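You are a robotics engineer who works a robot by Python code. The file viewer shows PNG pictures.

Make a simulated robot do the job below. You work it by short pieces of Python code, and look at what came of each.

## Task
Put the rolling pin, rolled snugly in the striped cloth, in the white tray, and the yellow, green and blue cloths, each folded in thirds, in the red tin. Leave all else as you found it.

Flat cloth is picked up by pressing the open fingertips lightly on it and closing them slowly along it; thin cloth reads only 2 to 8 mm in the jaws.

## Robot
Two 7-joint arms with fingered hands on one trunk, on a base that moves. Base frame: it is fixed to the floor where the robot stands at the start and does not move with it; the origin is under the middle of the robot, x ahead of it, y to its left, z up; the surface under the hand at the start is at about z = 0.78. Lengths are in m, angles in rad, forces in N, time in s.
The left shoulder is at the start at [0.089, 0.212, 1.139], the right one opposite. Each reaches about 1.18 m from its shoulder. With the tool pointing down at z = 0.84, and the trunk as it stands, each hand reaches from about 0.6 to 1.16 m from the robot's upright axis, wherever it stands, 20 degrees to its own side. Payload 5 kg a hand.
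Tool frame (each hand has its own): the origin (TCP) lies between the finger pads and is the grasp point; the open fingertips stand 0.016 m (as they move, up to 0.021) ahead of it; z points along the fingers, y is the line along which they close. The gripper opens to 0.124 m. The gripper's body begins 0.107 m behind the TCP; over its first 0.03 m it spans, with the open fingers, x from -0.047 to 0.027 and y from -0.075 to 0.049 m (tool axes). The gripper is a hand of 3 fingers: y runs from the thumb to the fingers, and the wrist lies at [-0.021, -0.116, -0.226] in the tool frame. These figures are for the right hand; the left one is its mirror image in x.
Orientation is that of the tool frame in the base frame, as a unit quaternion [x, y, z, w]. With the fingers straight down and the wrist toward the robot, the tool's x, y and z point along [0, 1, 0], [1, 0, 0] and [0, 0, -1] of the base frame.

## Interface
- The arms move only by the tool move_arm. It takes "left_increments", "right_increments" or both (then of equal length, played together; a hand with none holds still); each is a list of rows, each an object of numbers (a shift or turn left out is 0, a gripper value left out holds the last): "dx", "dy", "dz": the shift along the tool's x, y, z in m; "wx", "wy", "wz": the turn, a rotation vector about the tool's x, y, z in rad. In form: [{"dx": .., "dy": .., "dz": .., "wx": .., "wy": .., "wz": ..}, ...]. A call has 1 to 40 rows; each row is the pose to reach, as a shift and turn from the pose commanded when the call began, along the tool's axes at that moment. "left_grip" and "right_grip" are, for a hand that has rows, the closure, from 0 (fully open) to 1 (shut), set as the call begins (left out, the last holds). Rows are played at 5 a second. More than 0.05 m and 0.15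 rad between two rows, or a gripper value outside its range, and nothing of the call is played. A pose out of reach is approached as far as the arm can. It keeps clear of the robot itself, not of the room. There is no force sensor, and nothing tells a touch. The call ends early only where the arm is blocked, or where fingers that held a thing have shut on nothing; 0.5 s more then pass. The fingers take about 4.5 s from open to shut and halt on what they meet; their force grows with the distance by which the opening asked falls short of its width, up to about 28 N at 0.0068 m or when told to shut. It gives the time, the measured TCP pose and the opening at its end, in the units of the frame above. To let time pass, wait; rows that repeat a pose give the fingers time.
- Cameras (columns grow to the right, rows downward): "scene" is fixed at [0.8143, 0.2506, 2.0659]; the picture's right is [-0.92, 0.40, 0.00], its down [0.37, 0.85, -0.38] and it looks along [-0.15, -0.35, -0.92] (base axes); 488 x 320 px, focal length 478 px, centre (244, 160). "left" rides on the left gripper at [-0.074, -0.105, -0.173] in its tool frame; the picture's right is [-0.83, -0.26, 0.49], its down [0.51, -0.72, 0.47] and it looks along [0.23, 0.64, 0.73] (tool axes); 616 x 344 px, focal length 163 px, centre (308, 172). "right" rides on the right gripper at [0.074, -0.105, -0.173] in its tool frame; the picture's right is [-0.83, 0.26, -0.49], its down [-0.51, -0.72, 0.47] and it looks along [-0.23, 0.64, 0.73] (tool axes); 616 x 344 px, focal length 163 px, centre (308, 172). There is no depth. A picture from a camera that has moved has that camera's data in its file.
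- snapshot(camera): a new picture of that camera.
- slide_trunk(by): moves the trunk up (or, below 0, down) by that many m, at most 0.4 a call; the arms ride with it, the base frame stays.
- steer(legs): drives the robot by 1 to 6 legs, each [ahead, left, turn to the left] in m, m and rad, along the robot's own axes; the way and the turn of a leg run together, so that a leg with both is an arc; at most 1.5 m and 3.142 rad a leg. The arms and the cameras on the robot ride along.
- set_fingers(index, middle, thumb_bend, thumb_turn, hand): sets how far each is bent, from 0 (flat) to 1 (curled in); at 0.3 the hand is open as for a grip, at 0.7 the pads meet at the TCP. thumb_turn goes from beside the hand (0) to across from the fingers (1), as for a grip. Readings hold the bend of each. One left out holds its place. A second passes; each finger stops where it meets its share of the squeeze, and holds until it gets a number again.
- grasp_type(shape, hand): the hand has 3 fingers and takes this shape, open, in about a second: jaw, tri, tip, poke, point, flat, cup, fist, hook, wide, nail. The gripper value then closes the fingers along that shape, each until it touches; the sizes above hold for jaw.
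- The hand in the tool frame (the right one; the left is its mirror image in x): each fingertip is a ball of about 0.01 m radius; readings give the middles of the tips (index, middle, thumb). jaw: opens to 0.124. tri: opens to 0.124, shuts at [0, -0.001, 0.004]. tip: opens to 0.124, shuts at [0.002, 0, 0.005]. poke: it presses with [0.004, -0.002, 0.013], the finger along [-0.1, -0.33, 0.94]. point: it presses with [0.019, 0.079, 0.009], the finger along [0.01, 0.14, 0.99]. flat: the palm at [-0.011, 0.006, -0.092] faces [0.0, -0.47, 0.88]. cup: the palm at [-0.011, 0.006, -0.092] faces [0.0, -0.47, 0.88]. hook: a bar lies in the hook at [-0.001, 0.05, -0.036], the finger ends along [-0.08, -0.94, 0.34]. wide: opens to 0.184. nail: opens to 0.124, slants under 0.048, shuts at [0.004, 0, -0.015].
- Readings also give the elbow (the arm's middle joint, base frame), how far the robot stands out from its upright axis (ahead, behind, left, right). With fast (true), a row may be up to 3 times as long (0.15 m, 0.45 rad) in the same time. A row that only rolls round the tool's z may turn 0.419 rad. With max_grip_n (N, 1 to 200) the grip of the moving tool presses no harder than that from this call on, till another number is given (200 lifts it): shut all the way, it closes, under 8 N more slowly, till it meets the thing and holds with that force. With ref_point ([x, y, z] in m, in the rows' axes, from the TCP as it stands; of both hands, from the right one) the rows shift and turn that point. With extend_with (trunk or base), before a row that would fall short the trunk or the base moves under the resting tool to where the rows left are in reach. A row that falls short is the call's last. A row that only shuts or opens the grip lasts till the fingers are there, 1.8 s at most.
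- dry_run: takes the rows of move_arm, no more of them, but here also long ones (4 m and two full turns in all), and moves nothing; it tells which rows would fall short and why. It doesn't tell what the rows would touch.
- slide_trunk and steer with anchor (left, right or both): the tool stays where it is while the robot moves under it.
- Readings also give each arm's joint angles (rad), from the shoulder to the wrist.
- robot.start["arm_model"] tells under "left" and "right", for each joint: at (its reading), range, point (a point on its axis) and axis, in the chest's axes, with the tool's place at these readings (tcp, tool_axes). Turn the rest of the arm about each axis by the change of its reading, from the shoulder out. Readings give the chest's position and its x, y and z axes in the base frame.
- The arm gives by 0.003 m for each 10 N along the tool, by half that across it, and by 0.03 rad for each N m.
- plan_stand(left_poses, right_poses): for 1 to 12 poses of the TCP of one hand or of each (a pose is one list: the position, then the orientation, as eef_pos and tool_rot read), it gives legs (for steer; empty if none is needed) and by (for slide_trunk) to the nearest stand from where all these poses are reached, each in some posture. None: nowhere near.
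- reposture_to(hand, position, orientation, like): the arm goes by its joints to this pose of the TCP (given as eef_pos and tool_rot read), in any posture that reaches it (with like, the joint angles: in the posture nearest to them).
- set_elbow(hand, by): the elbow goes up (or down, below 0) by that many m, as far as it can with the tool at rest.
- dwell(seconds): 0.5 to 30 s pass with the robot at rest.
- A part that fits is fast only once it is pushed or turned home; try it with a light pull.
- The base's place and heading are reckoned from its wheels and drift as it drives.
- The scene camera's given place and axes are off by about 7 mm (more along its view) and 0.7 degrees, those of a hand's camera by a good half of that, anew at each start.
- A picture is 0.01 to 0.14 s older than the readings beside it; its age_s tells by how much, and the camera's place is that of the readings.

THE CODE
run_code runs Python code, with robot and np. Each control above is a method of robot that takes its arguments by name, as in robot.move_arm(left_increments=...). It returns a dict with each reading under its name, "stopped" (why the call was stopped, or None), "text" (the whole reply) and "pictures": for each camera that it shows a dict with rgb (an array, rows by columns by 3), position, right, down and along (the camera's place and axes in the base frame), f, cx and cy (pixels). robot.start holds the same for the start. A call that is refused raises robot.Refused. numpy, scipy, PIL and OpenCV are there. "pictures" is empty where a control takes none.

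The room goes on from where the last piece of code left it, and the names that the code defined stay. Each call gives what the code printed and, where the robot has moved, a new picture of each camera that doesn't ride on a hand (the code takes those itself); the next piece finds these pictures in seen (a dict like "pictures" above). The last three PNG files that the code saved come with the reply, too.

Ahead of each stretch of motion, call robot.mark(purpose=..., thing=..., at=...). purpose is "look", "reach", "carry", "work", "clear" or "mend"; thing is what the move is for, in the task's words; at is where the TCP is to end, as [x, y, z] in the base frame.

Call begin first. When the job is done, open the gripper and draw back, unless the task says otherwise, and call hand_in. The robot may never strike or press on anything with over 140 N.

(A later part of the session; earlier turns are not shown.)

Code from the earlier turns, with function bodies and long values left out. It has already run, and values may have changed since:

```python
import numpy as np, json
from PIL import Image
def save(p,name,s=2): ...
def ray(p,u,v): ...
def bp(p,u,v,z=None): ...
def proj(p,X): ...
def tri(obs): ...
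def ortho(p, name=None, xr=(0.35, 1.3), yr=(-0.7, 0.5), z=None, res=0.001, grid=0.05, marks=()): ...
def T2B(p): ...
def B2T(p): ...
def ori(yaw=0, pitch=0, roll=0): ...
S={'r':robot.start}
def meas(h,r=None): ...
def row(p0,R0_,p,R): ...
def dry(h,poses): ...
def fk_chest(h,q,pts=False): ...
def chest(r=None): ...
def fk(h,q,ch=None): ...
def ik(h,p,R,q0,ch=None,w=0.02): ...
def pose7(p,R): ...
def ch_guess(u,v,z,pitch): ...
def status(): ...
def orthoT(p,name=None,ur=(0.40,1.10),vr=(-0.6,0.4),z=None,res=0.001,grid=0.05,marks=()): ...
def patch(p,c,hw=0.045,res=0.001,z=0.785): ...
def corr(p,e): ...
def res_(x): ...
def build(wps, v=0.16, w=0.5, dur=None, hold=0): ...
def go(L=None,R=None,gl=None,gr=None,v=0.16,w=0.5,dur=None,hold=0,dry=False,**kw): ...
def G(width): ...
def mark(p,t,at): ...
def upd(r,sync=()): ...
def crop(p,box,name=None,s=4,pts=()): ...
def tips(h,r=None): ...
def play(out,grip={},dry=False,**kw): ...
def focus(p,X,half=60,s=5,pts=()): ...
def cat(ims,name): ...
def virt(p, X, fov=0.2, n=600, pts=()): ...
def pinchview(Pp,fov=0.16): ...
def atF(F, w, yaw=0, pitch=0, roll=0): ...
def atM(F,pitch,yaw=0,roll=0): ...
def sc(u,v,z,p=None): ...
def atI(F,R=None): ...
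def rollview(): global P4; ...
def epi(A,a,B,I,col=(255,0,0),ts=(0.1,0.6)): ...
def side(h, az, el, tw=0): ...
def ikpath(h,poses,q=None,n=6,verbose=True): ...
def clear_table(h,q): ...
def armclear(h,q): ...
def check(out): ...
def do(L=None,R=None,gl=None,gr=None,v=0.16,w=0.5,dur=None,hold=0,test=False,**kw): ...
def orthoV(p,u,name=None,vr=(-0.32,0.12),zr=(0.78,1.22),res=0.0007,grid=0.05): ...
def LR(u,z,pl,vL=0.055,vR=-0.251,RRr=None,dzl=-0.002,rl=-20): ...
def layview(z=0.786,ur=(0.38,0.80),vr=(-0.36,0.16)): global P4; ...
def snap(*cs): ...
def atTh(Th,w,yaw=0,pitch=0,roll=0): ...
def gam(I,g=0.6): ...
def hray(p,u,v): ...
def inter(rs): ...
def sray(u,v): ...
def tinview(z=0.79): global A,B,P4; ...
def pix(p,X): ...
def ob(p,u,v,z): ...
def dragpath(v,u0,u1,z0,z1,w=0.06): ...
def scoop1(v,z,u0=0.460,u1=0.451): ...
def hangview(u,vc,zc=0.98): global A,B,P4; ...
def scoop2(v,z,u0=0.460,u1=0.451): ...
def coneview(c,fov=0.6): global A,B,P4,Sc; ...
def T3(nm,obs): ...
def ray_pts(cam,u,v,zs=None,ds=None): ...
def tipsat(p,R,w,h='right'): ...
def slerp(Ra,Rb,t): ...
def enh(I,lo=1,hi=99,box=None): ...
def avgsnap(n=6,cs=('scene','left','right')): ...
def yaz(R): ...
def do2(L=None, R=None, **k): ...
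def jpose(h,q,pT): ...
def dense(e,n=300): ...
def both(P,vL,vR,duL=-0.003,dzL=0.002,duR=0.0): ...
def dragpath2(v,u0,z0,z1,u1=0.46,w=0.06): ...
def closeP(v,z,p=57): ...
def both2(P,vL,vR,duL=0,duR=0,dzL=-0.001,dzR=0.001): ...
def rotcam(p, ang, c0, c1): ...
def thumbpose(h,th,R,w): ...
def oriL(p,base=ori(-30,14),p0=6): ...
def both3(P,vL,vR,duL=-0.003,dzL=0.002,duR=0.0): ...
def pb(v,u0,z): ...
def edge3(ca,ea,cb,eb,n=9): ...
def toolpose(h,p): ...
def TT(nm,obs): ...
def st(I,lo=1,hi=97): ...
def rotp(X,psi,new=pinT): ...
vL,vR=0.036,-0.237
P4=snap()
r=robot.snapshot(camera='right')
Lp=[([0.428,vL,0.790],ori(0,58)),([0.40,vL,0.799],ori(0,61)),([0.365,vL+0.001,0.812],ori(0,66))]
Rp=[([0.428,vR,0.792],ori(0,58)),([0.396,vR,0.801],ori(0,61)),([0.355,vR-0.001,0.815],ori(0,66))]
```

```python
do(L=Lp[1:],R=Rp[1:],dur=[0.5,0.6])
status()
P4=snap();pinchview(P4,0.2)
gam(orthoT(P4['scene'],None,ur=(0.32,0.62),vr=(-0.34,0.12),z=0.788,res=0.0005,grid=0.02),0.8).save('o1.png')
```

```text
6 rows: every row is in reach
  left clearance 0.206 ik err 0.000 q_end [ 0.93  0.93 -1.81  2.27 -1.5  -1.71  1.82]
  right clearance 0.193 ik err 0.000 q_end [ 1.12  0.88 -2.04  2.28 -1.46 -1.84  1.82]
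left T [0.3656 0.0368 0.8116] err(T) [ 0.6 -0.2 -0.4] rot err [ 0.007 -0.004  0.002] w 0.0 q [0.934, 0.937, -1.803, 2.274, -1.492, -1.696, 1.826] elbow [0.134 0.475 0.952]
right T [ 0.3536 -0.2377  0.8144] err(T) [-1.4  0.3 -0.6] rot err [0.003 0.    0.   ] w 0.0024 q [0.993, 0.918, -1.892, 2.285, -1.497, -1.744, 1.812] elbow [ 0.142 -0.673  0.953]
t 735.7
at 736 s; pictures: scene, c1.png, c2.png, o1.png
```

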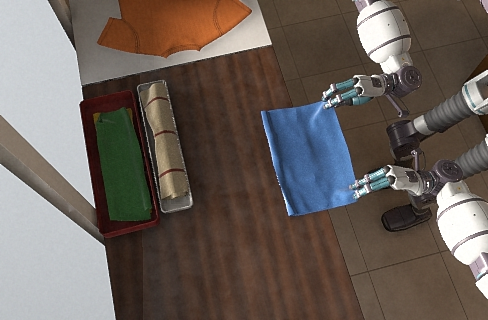

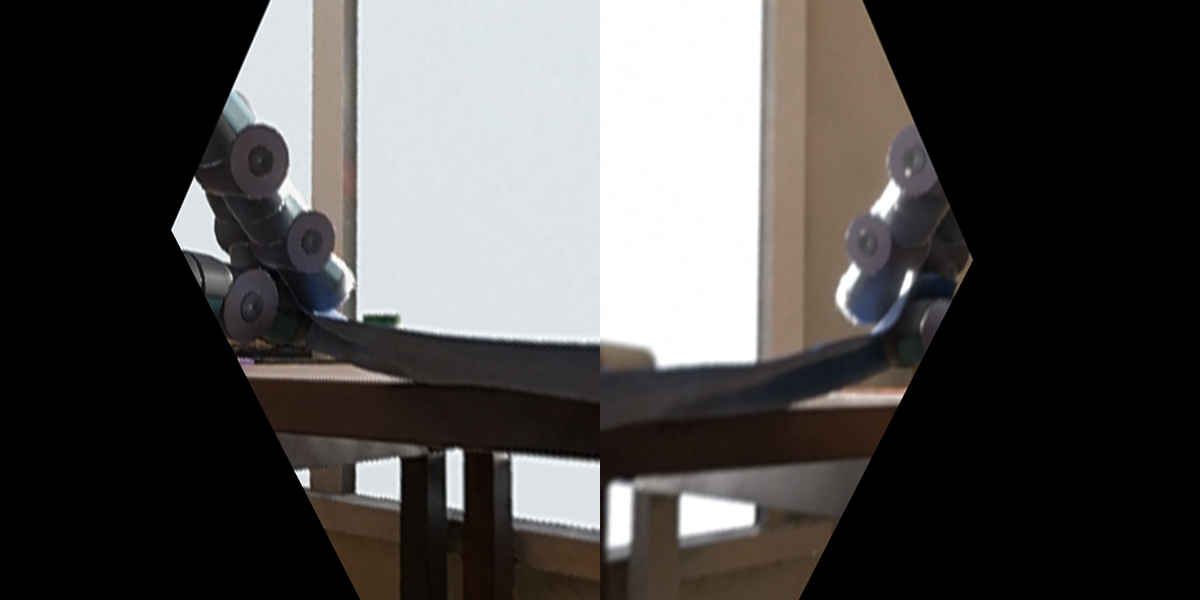

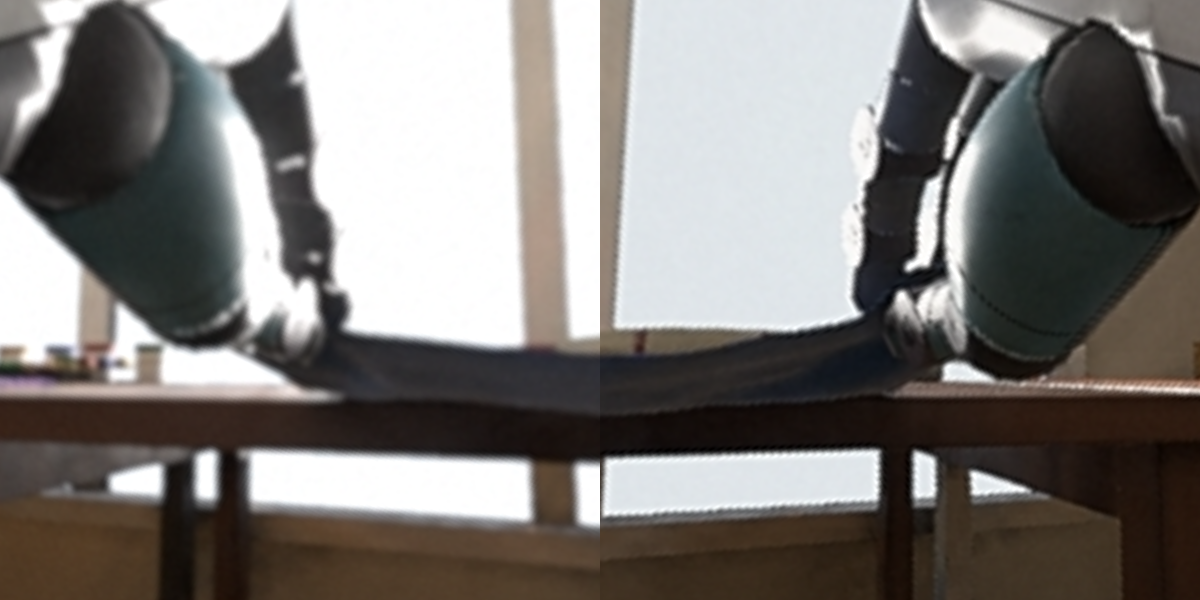

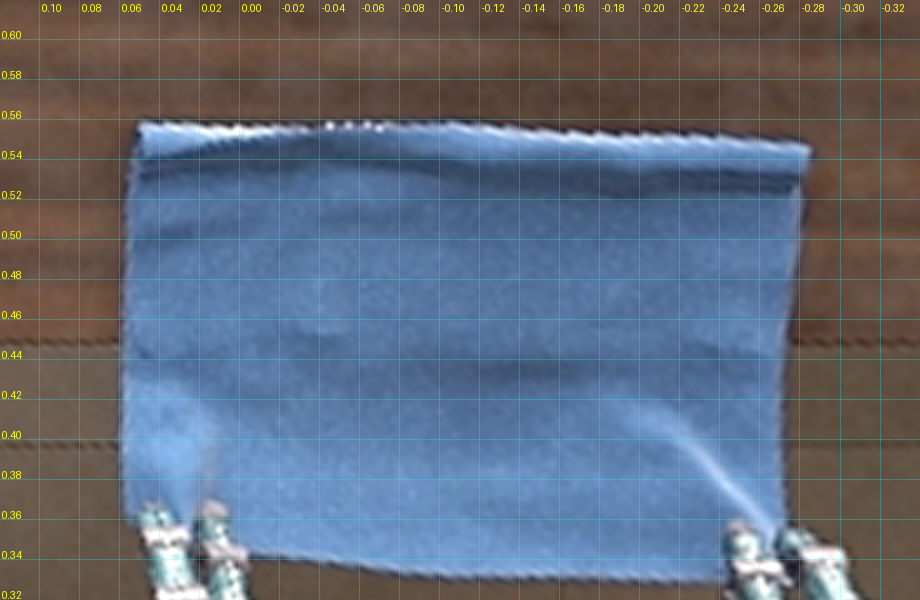

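```python
AL=[(0.386,0.846,65),(0.433,0.868,59),(0.477,0.859,42),(0.501,0.84,16),(0.512,0.821,-10)]
AR=[(0.379,0.853,65),(0.431,0.879,59),(0.478,0.868,42),(0.504,0.845,16),(0.516,0.824,-10)]
dv=np.array([-0.001,-0.002,-0.004,-0.005,-0.006])
Lp=[([u,vL+0.001+d,z],ori(0,p)) for (u,z,p),d in zip(AL,dv)];Rp=[([u,vR-0.002+d,z+0.001],ori(0,p)) for (u,z,p),d in zip(AR,dv)]
do(L=Lp,R=Rp,dur=[0.55,0.6,0.65,0.75,0.75])
vL,vR=0.031,-0.245
status()
layview(0.792,ur=(0.40,0.62),vr=(-0.34,0.12))
cat([gam(Image.open('o2.png'),0.8),gam(Image.open('o3.png'),0.8)],'c2.png');gam(Image.open('o1.png'),0.8).save('o1.png')
cat([gam(virt(P4['right'],meas('left')[0],0.25),0.8),gam(virt(P4['left'],meas('right')[0],0.25),0.8)],'c1.png')
```

```text
17 rows: every row is in reach
  left clearance 0.187 ik err 0.001 q_end [ 1.49  0.92 -1.35  2.23  0.71 -1.45  1.3 ]
  right clearance 0.189 ik err 0.003 q_end [ 1.55  0.93 -1.41  2.22  0.73 -1.42  1.3 ]
left T [0.5129 0.0304 0.8198] err(T) [ 0.9 -0.6 -1.2] rot err [-0.    -0.003  0.006] w 0.0 q [1.489, 0.916, -1.361, 2.224, 0.707, -1.44, 1.3] elbow [0.279 0.467 1.072]
right T [ 0.515  -0.2438  0.8248] err(T) [-1.   1.2 -0.2] rot err [ 0.005  0.003 -0.003] w 0.002 q [1.576, 0.929, -1.442, 2.215, 0.745, -1.401, 1.311] elbow [ 0.278 -0.677  1.096]
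t 743.0
at 743 s; pictures: scene, c2.png, o1.png, c1.png
```

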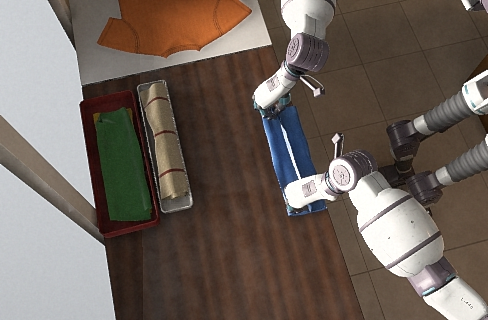

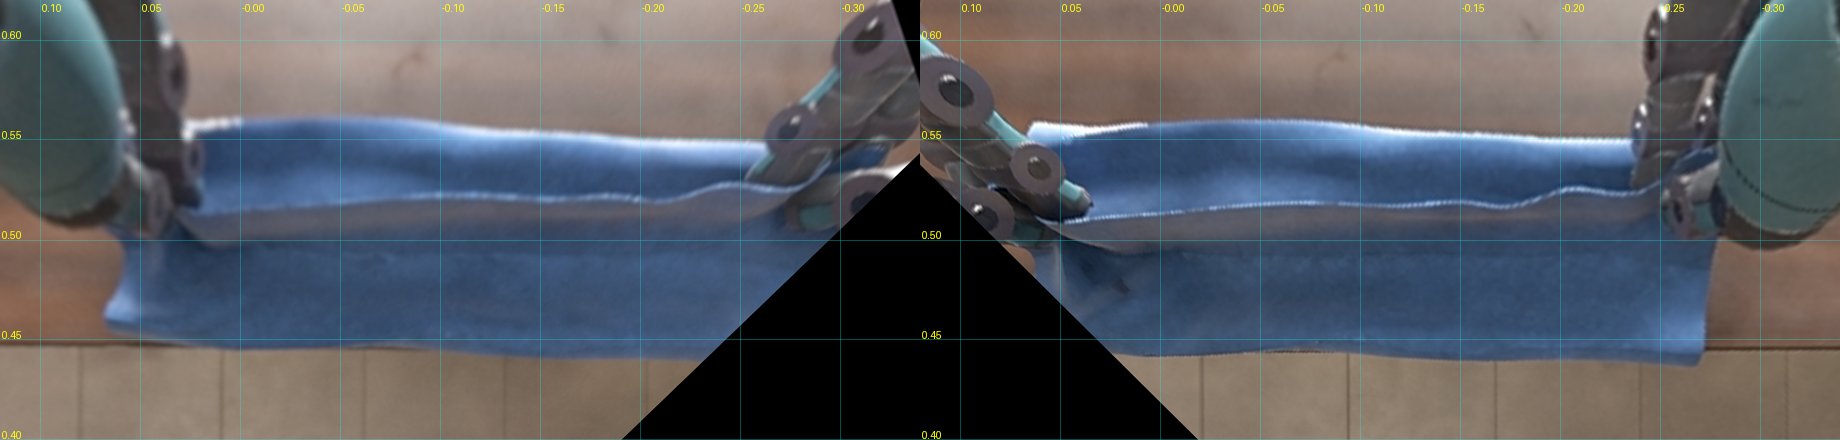

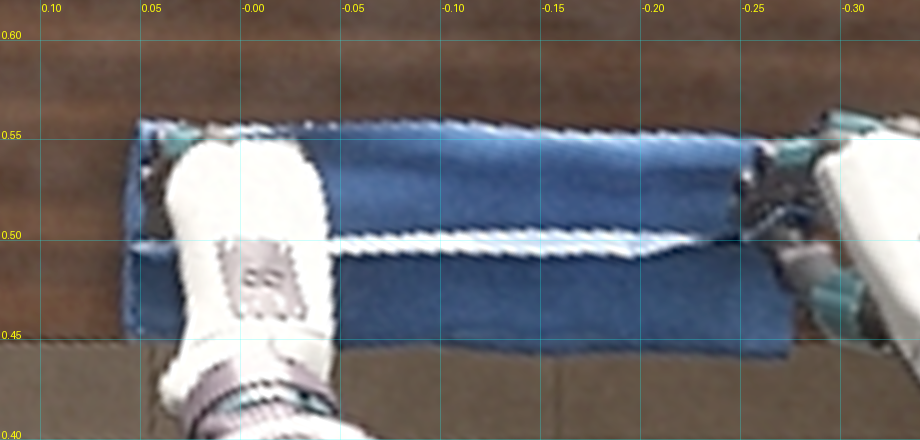

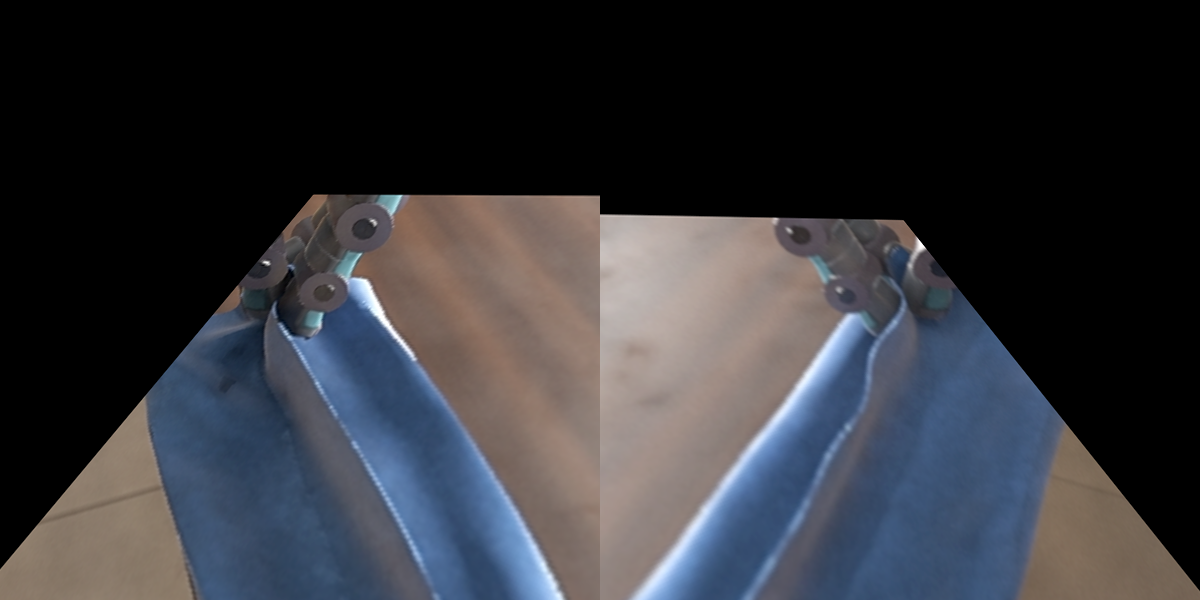

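```python
mark('work','blue cloth',[0.517,vL,0.818])
do(L=[([0.516,vL,0.817],ori(0,-24))],R=[([0.520,vR,0.821],ori(0,-24))],dur=[0.6])
mark('clear','blue cloth',[0.445,vL,0.807])
P=[(0.520,0.819,-21),(0.552,0.817,-9),(0.58,0.82,-1),(0.566,0.852,6),(0.50,0.848,20)]
d=both2(P,vL,vR,duR=0.003)
d['L'].append(atF([0.475,0.024,0.826],0.05,0,40));d['R'].append(atF([0.475,vR-0.002,0.828],0.05,0,40))
do(**d,dur=[0.7,0.6,0.5,0.5,0.7,0.9],gl=G(0.05),gr=G(0.05))
status()
coneview([0.50,-0.11,0.795],0.5)
gam(orthoT(P4['scene'],None,ur=(0.42,0.60),vr=(-0.32,0.10),z=0.795,res=0.0004,grid=0.02),0.8).save('o1.png')
```

```text
3 rows: every row is in reach
  left clearance 0.202 ik err 0.000 q_end [ 1.53  0.86 -1.33  2.08  0.99 -1.5   1.18]
  right clearance 0.209 ik err 0.000 q_end [ 1.61  0.87 -1.41  2.06  1.03 -1.45  1.18]
20 rows: every row is in reach
  left clearance 0.187 ik err 0.001 q_end [ 1.11  0.96 -1.65  2.41 -0.77 -1.52  1.69]
  right clearance 0.188 ik err 0.000 q_end [ 1.16  1.   -1.69  2.42 -0.76 -1.49  1.73]
left T [0.4454 0.0242 0.8059] err(T) [ 0.4  0.2 -0.7] rot err [ 0.006 -0.002 -0.002] w 0.0495 q [1.114, 0.958, -1.642, 2.41, -0.763, -1.518, 1.688] elbow [0.183 0.48  0.989]
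right T [ 0.4435 -0.2467  0.8084] err(T) [-1.4  0.3 -0.2] rot err [-0.003  0.002  0.001] w 0.0491 q [1.183, 0.998, -1.719, 2.417, -0.77, -1.504, 1.738] elbow [ 0.177 -0.697  1.012]
t 749.0
cams [ 0.255 -0.046  0.871] [ 0.251 -0.176  0.874]
at 749 s; pictures: scene, c1.png, c2.png, o1.png
```

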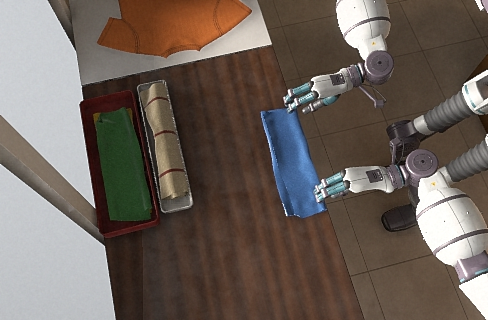

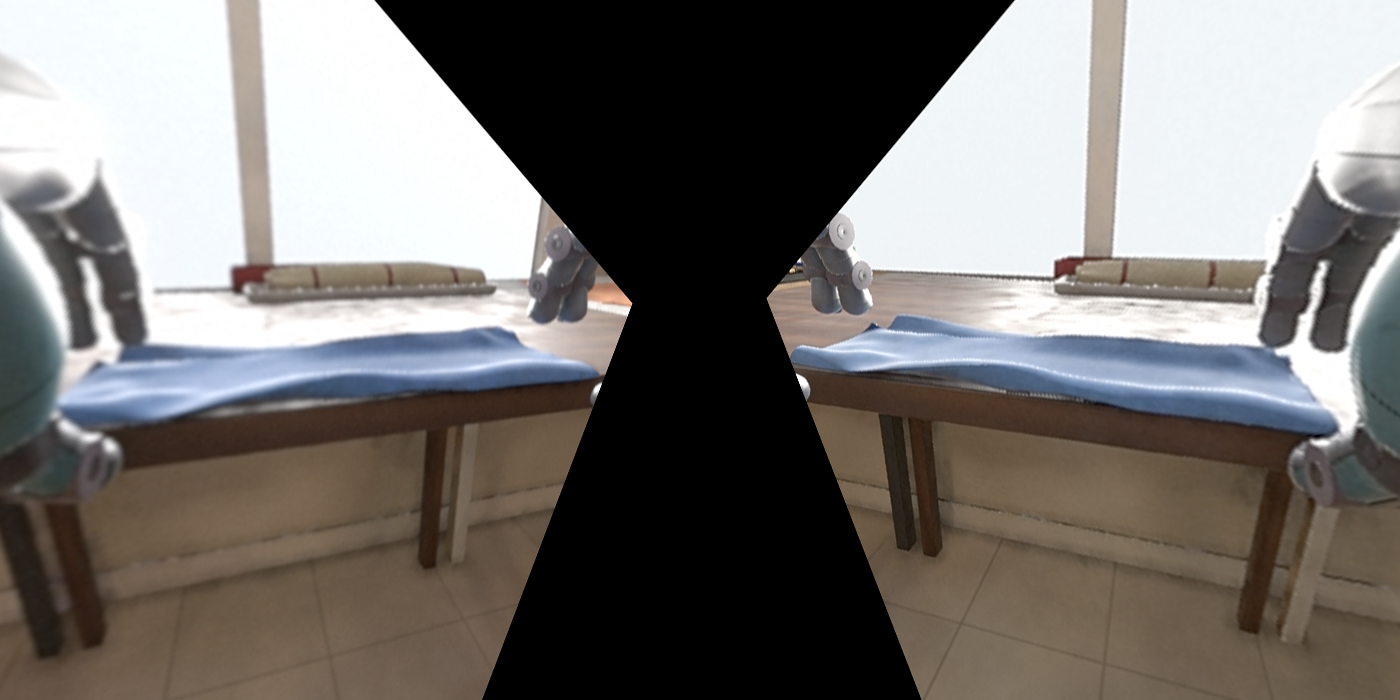

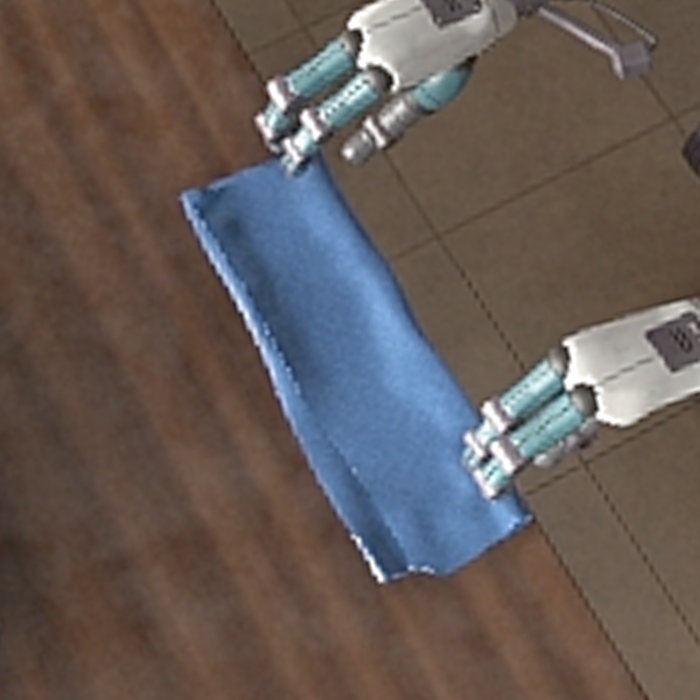

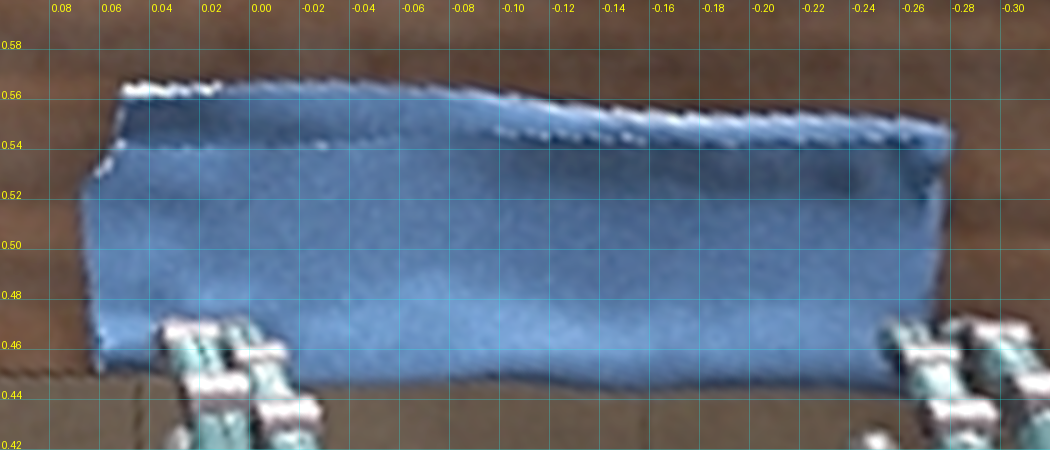

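```python
vL,vR=0.033,-0.246
mark('reach','blue cloth',[0.44,vL,0.79])
Lp=pb(vL,0.483,0.7897);Rp=pb(vR,0.477,0.7925)
do(L=Lp,R=Rp,dur=[0.5,0.5,0.45,0.45])
do(L=scoop2(vL,0.7897),R=scoop2(vR,0.7925),dur=[0.5,0.5],gl=G(0.024),gr=G(0.024))
status()
P4=snap();pinchview(P4,0.2)
gam(orthoT(P4['scene'],None,ur=(0.38,0.60),vr=(-0.32,0.10),z=0.795,res=0.0004,grid=0.02),0.8).save('o1.png')
```

```text
10 rows: every row is in reach
  left clearance 0.168 ik err 0.000 q_end [ 1.03  0.94 -1.71  2.27 -1.06 -1.53  1.82]
  right clearance 0.174 ik err 0.000 q_end [ 1.1   0.95 -1.78  2.28 -1.04 -1.54  1.85]
5 rows: every row is in reach
  left clearance 0.189 ik err 0.000 q_end [ 1.    0.91 -1.72  2.21 -1.24 -1.58  1.87]
  right clearance 0.189 ik err 0.000 q_end [ 1.07  0.92 -1.8   2.21 -1.22 -1.59  1.9 ]
left T [0.4364 0.0327 0.7735] err(T) [ 0.6 -0.3 -0.4] rot err [ 0.004 -0.005 -0.001] w 0.0287 q [1.012, 0.915, -1.731, 2.206, -1.234, -1.576, 1.874] elbow [0.162 0.467 0.957]
right T [ 0.4343 -0.2456  0.7766] err(T) [-1.5  0.4 -0.1] rot err [0.005 0.    0.002] w 0.0303 q [1.061, 0.927, -1.784, 2.217, -1.22, -1.587, 1.89] elbow [ 0.162 -0.675  0.968]
t 752.9
at 753 s; pictures: scene, c1.png, c2.png, o1.png
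```

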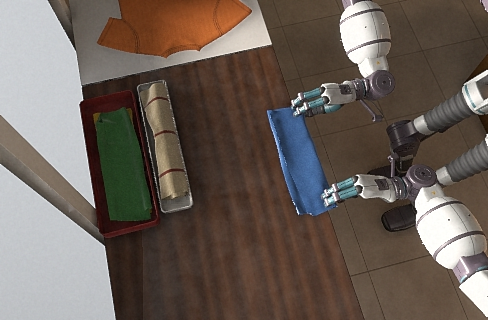

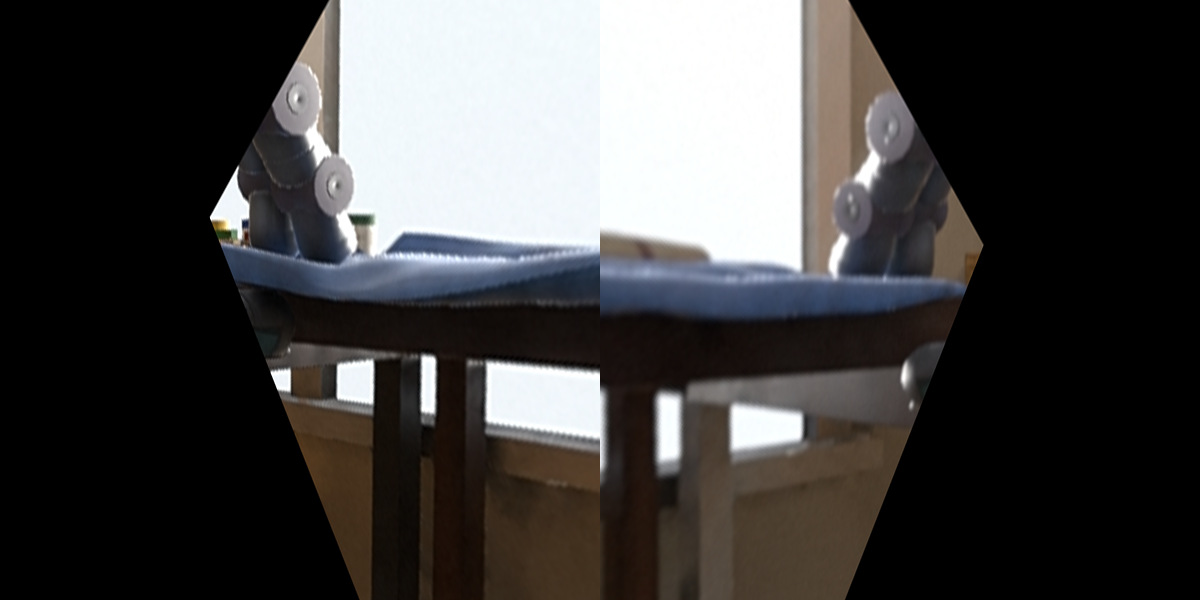

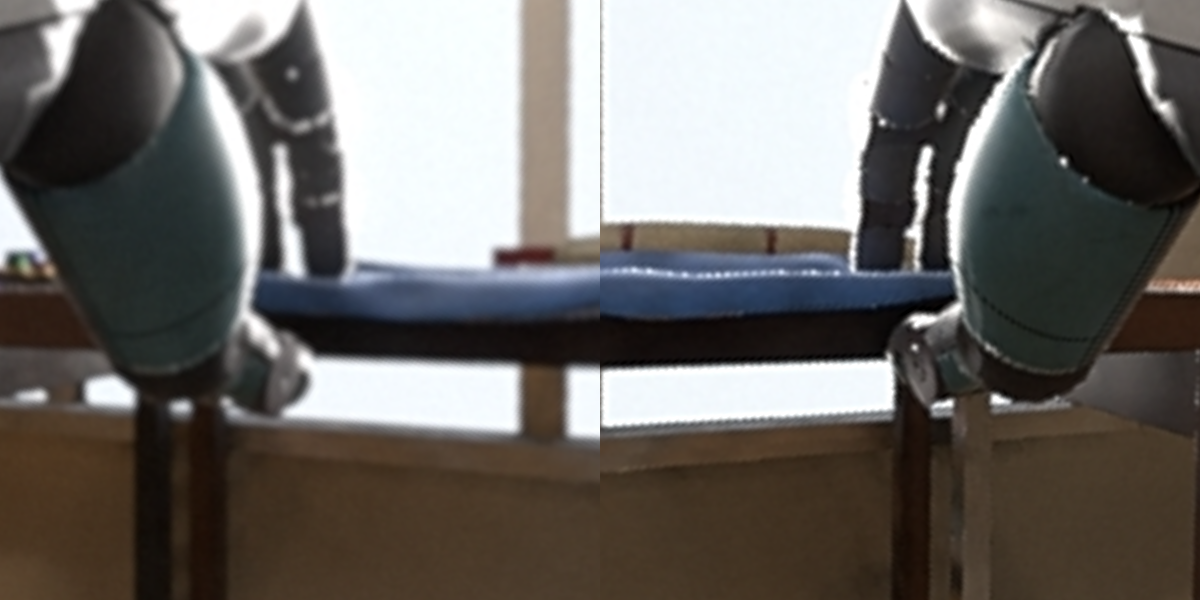

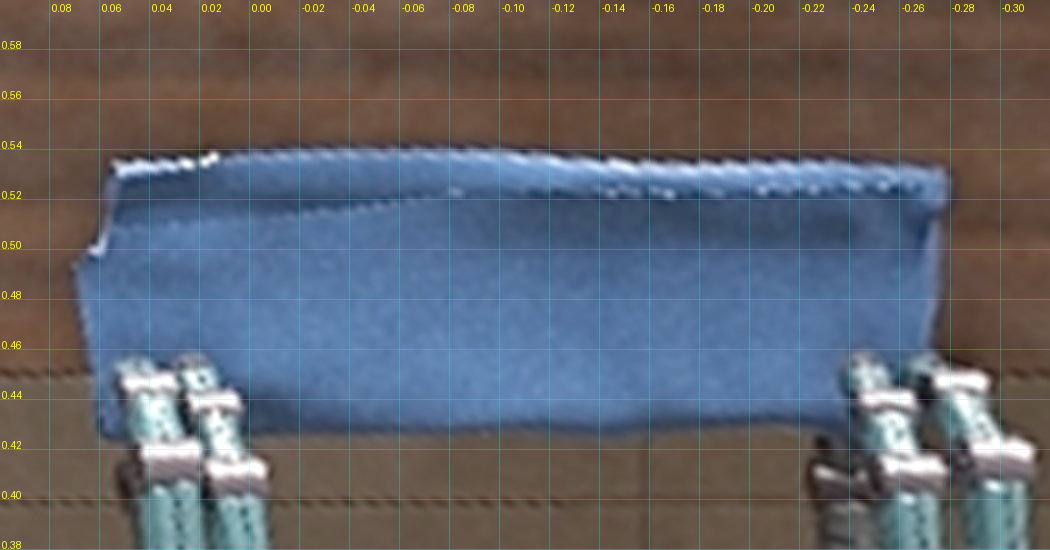

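```python
do(L=[atF([0.450,vL,0.7915],0.010,0,55),atF([0.449,vL,0.7935],0,0,50)],R=[atF([0.450,vR,0.7945],0.010,0,55),atF([0.449,vR,0.7965],0,0,50)],dur=[0.5,0.5],gl=1,gr=1,max_grip_n=25,hold=2)
status()
P4=snap();pinchview(P4,0.2)
ok=all(S['r'].get(h+'_'+k,0)<0.004 for h in('left','right') for k in('opening','gripper_width','width'))
print([k for k in S['r'] if k.startswith('left')])
```

```text
7 rows: every row is in reach
  left clearance 0.187 ik err 0.000 q_end [ 1.05  0.95 -1.7   2.31 -1.05 -1.54  1.79]
  right clearance 0.188 ik err 0.000 q_end [ 1.1   0.96 -1.76  2.32 -1.04 -1.54  1.82]
left T [0.4389 0.0329 0.7879] err(T) [ 0.1 -0.1 -0.4] rot err [ 0.005 -0.004  0.002] w 0.0082 q [1.042, 0.953, -1.691, 2.313, -1.045, -1.525, 1.792] elbow [0.164 0.478 0.974]
right T [ 0.4379 -0.2453  0.7918] err(T) [-0.9  0.7  0.5] rot err [0.    0.003 0.006] w 0.0031 q [1.11, 0.963, -1.763, 2.318, -1.038, -1.543, 1.826] elbow [ 0.168 -0.687  0.988]
t 755.9
['left_eef_pos', 'left_tool_rot', 'left_grip_width', 'left_shape', 'left_bend', 'left_fingertips', 'left_joint angles', 'left_elbow', "left joints allow a turn about the tool's z of"]
at 756 s; pictures: scene, c1.png, c2.png
```

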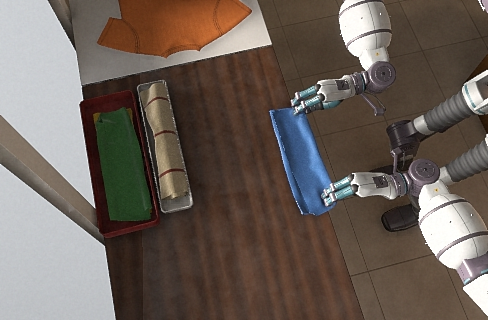

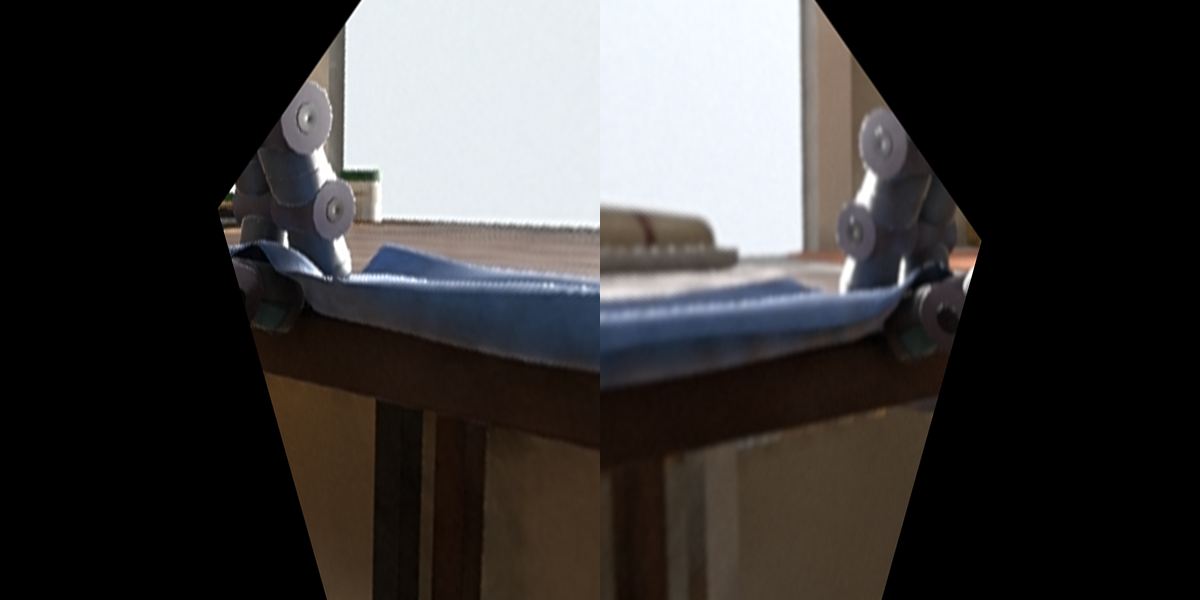

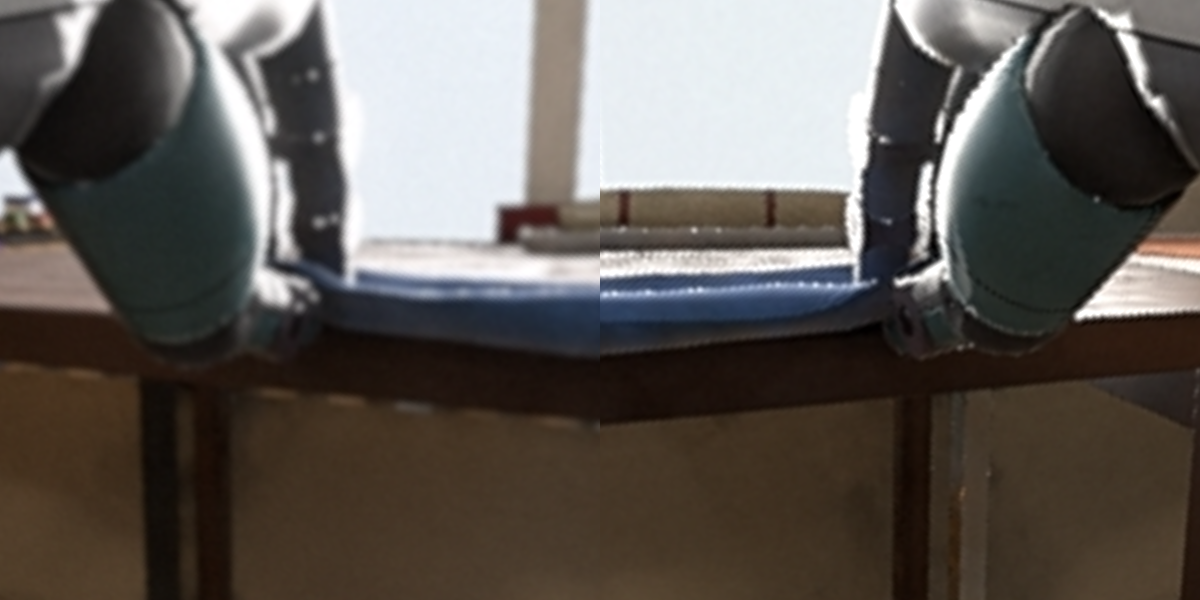

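```python
mark('carry','blue cloth',[0.965,-0.079,0.83])
do(**both2([(0.439,0.800,50)],vL,vR),dur=[0.6],gl=1,gr=1)
status()
P4=snap();pinchview(P4,0.2)
```

```text
3 rows: every row is in reach
  left clearance 0.188 ik err 0.000 q_end [ 1.05  0.96 -1.69  2.33 -1.04 -1.54  1.78]
  right clearance 0.188 ik err 0.000 q_end [ 1.12  0.97 -1.76  2.34 -1.03 -1.54  1.81]
left T [0.4393 0.0325 0.7985] err(T) [ 0.3 -0.5 -0.5] rot err [ 0.005 -0.004  0.002] w 0.0071 q [1.063, 0.958, -1.7, 2.335, -1.031, -1.536, 1.778] elbow [0.168 0.48  0.978]
right T [ 0.4375 -0.2456  0.8008] err(T) [-1.5  0.4 -0.2] rot err [0.002 0.005 0.004] w 0.0027 q [1.115, 0.97, -1.756, 2.34, -1.028, -1.543, 1.808] elbow [ 0.167 -0.69   0.99 ]
t 757.2
at 757 s; pictures: scene, c1.png, c2.png
```

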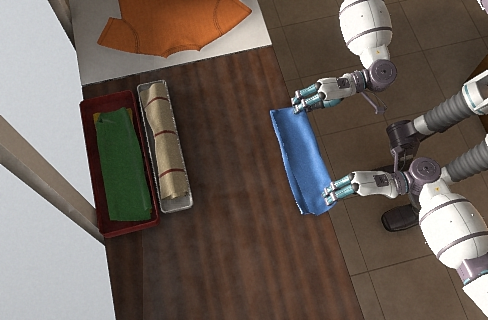

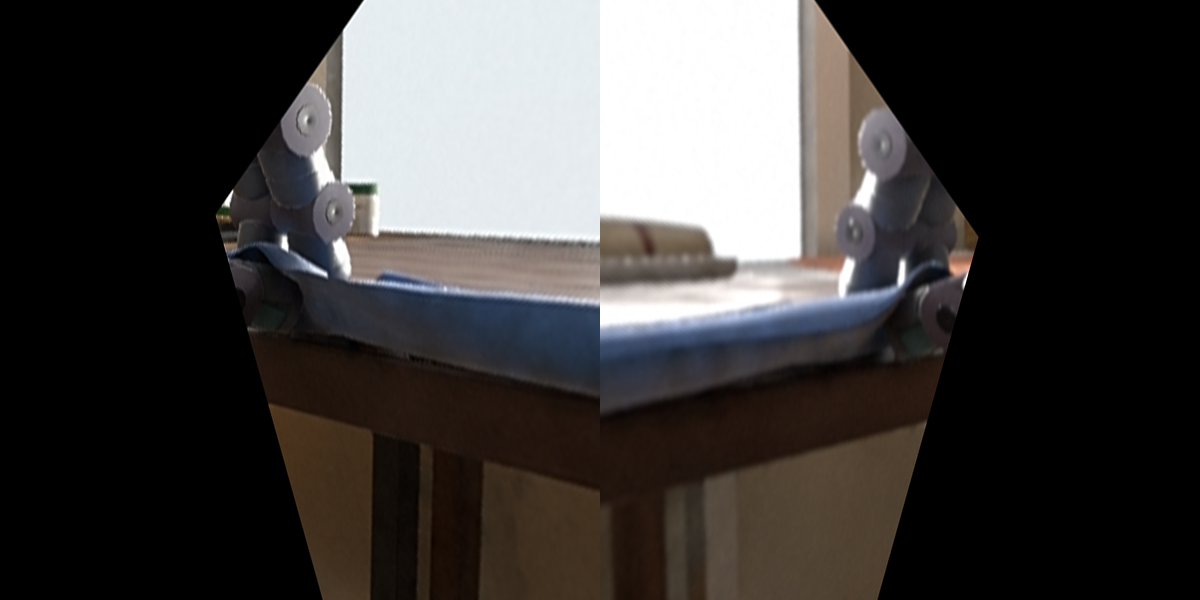

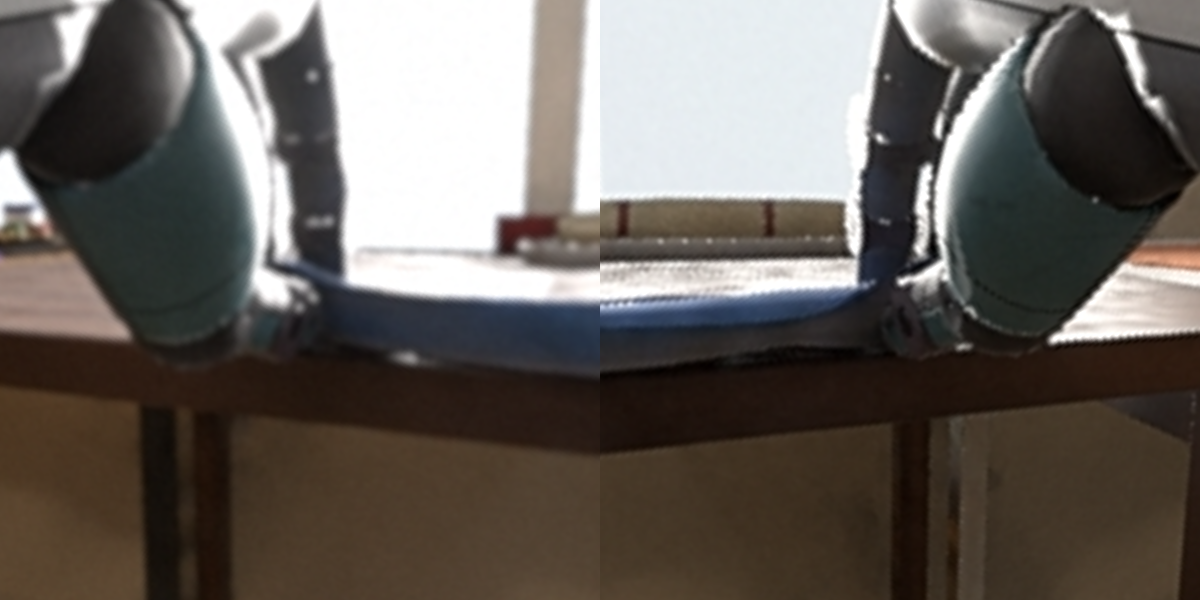

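```python
sh=np.array([0,-0.012])
do(**both2([(0.456,0.833,50),(0.53,0.905,50)],vL+sh,vR+sh,dzL=-0.001,dzR=0.001),dur=[0.5,0.8])
status()
hangview(0.53,-0.12,0.86)
```

```text
7 rows: every row is in reach
  left clearance 0.167 ik err 0.000 q_end [ 1.26  0.95 -1.55  2.41 -0.73 -1.49  1.64]
  right clearance 0.169 ik err 0.000 q_end [ 1.32  1.03 -1.61  2.42 -0.72 -1.44  1.71]
left T [0.5316 0.0206 0.9032] err(T) [ 1.6 -0.4 -0.8] rot err [ 0.007 -0.005  0.004] w 0.0058 q [1.264, 0.955, -1.55, 2.405, -0.714, -1.473, 1.641] elbow [0.221 0.478 1.019]
right T [ 0.5292 -0.2572  0.9054] err(T) [-0.8  0.8 -0.6] rot err [0.002 0.003 0.001] w 0.0027 q [1.318, 1.03, -1.607, 2.416, -0.719, -1.433, 1.709] elbow [ 0.2   -0.706  1.049]
t 759.1
at 759 s; pictures: scene, c1.png, c2.png, o1.png
```

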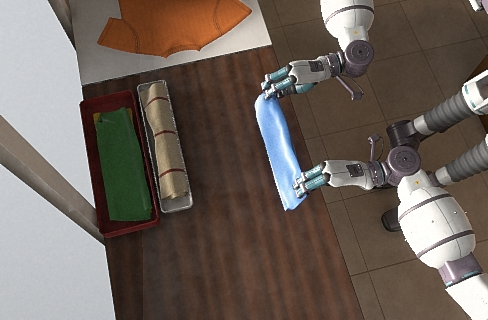

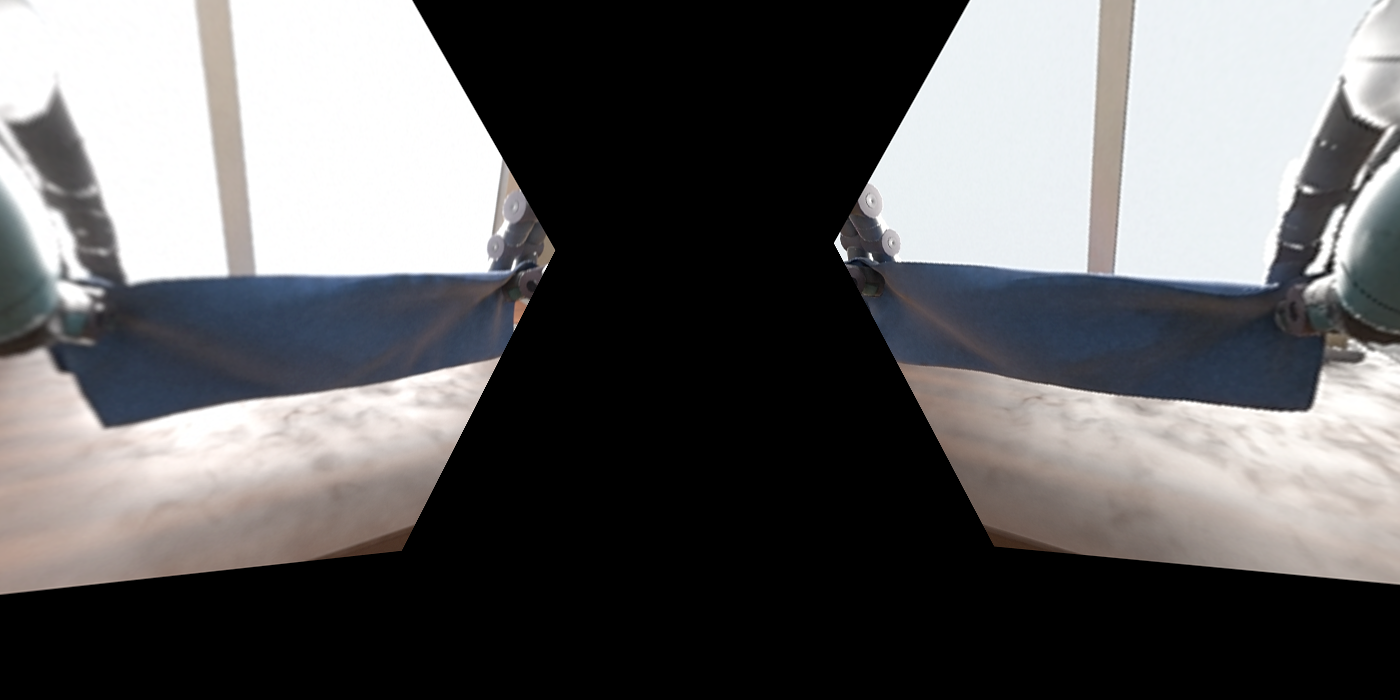

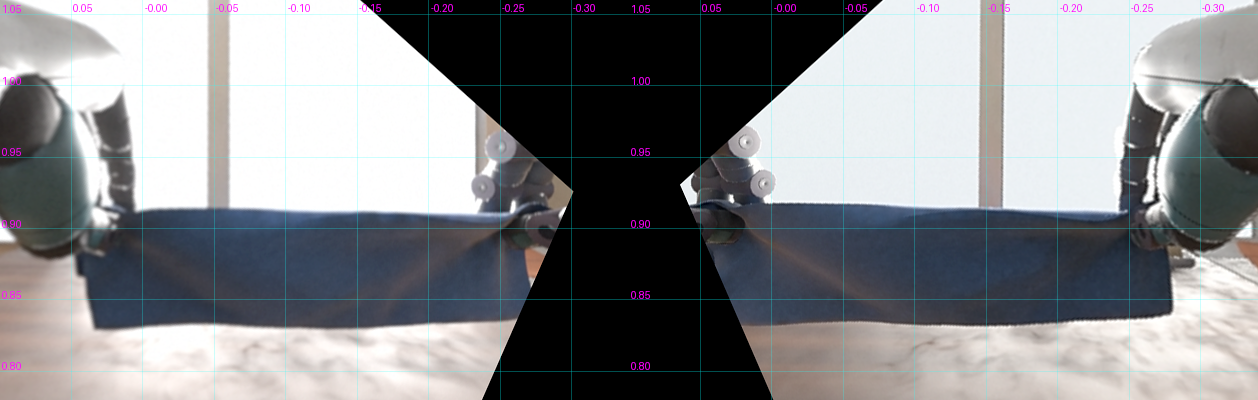

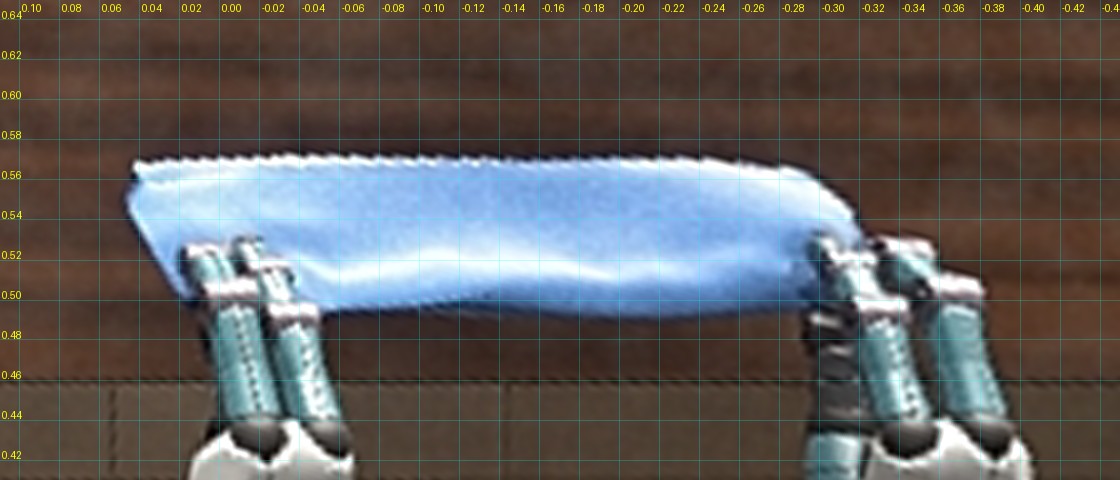

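```python
do(**both2([(0.70,0.975,50),(0.90,0.975,50),(1.0,0.94,50)],[-0.020,-0.067,-0.077],[-0.300,-0.349,-0.361]),dur=[1.1,1.2,1.0])
vL,vR=-0.077,-0.362
status()
tinview(0.85)
ims=[Image.blend(orthoV(P4['left'],u,vr=(-0.45,0.0),zr=(0.78,0.98),res=0.0006),orthoV(P4['right'],u,vr=(-0.45,0.0),zr=(0.78,0.98),res=0.0006),0.5) for u in(1.02,1.04)]
cat([gam(m,0.7) for m in ims],'c2.png')
```

```text
17 rows: every row is in reach
  left clearance 0.144 ik err 0.000 q_end [ 1.64  0.35 -1.38  1.17 -0.4  -0.81  1.67]
  right clearance 0.146 ik err 0.000 q_end [ 1.66  0.66 -1.41  1.23 -0.46 -0.57  1.83]
left T [ 1.0015 -0.0795  0.9373] err(T) [ 1.5 -2.5 -1.7] rot err [ 0.005 -0.004 -0.004] w 0.006 q [1.637, 0.346, -1.375, 1.166, -0.4, -0.806, 1.672] elbow [0.428 0.236 1.056]
right T [ 0.9996 -0.3586  0.9409] err(T) [-0.4  2.4 -0.1] rot err [ 0.004  0.005 -0.004] w 0.0027 q [1.66, 0.66, -1.414, 1.227, -0.452, -0.562, 1.829] elbow [ 0.368 -0.581  1.088]
t 763.4
at 764 s; pictures: scene, c1.png, o1.png, c2.png
```

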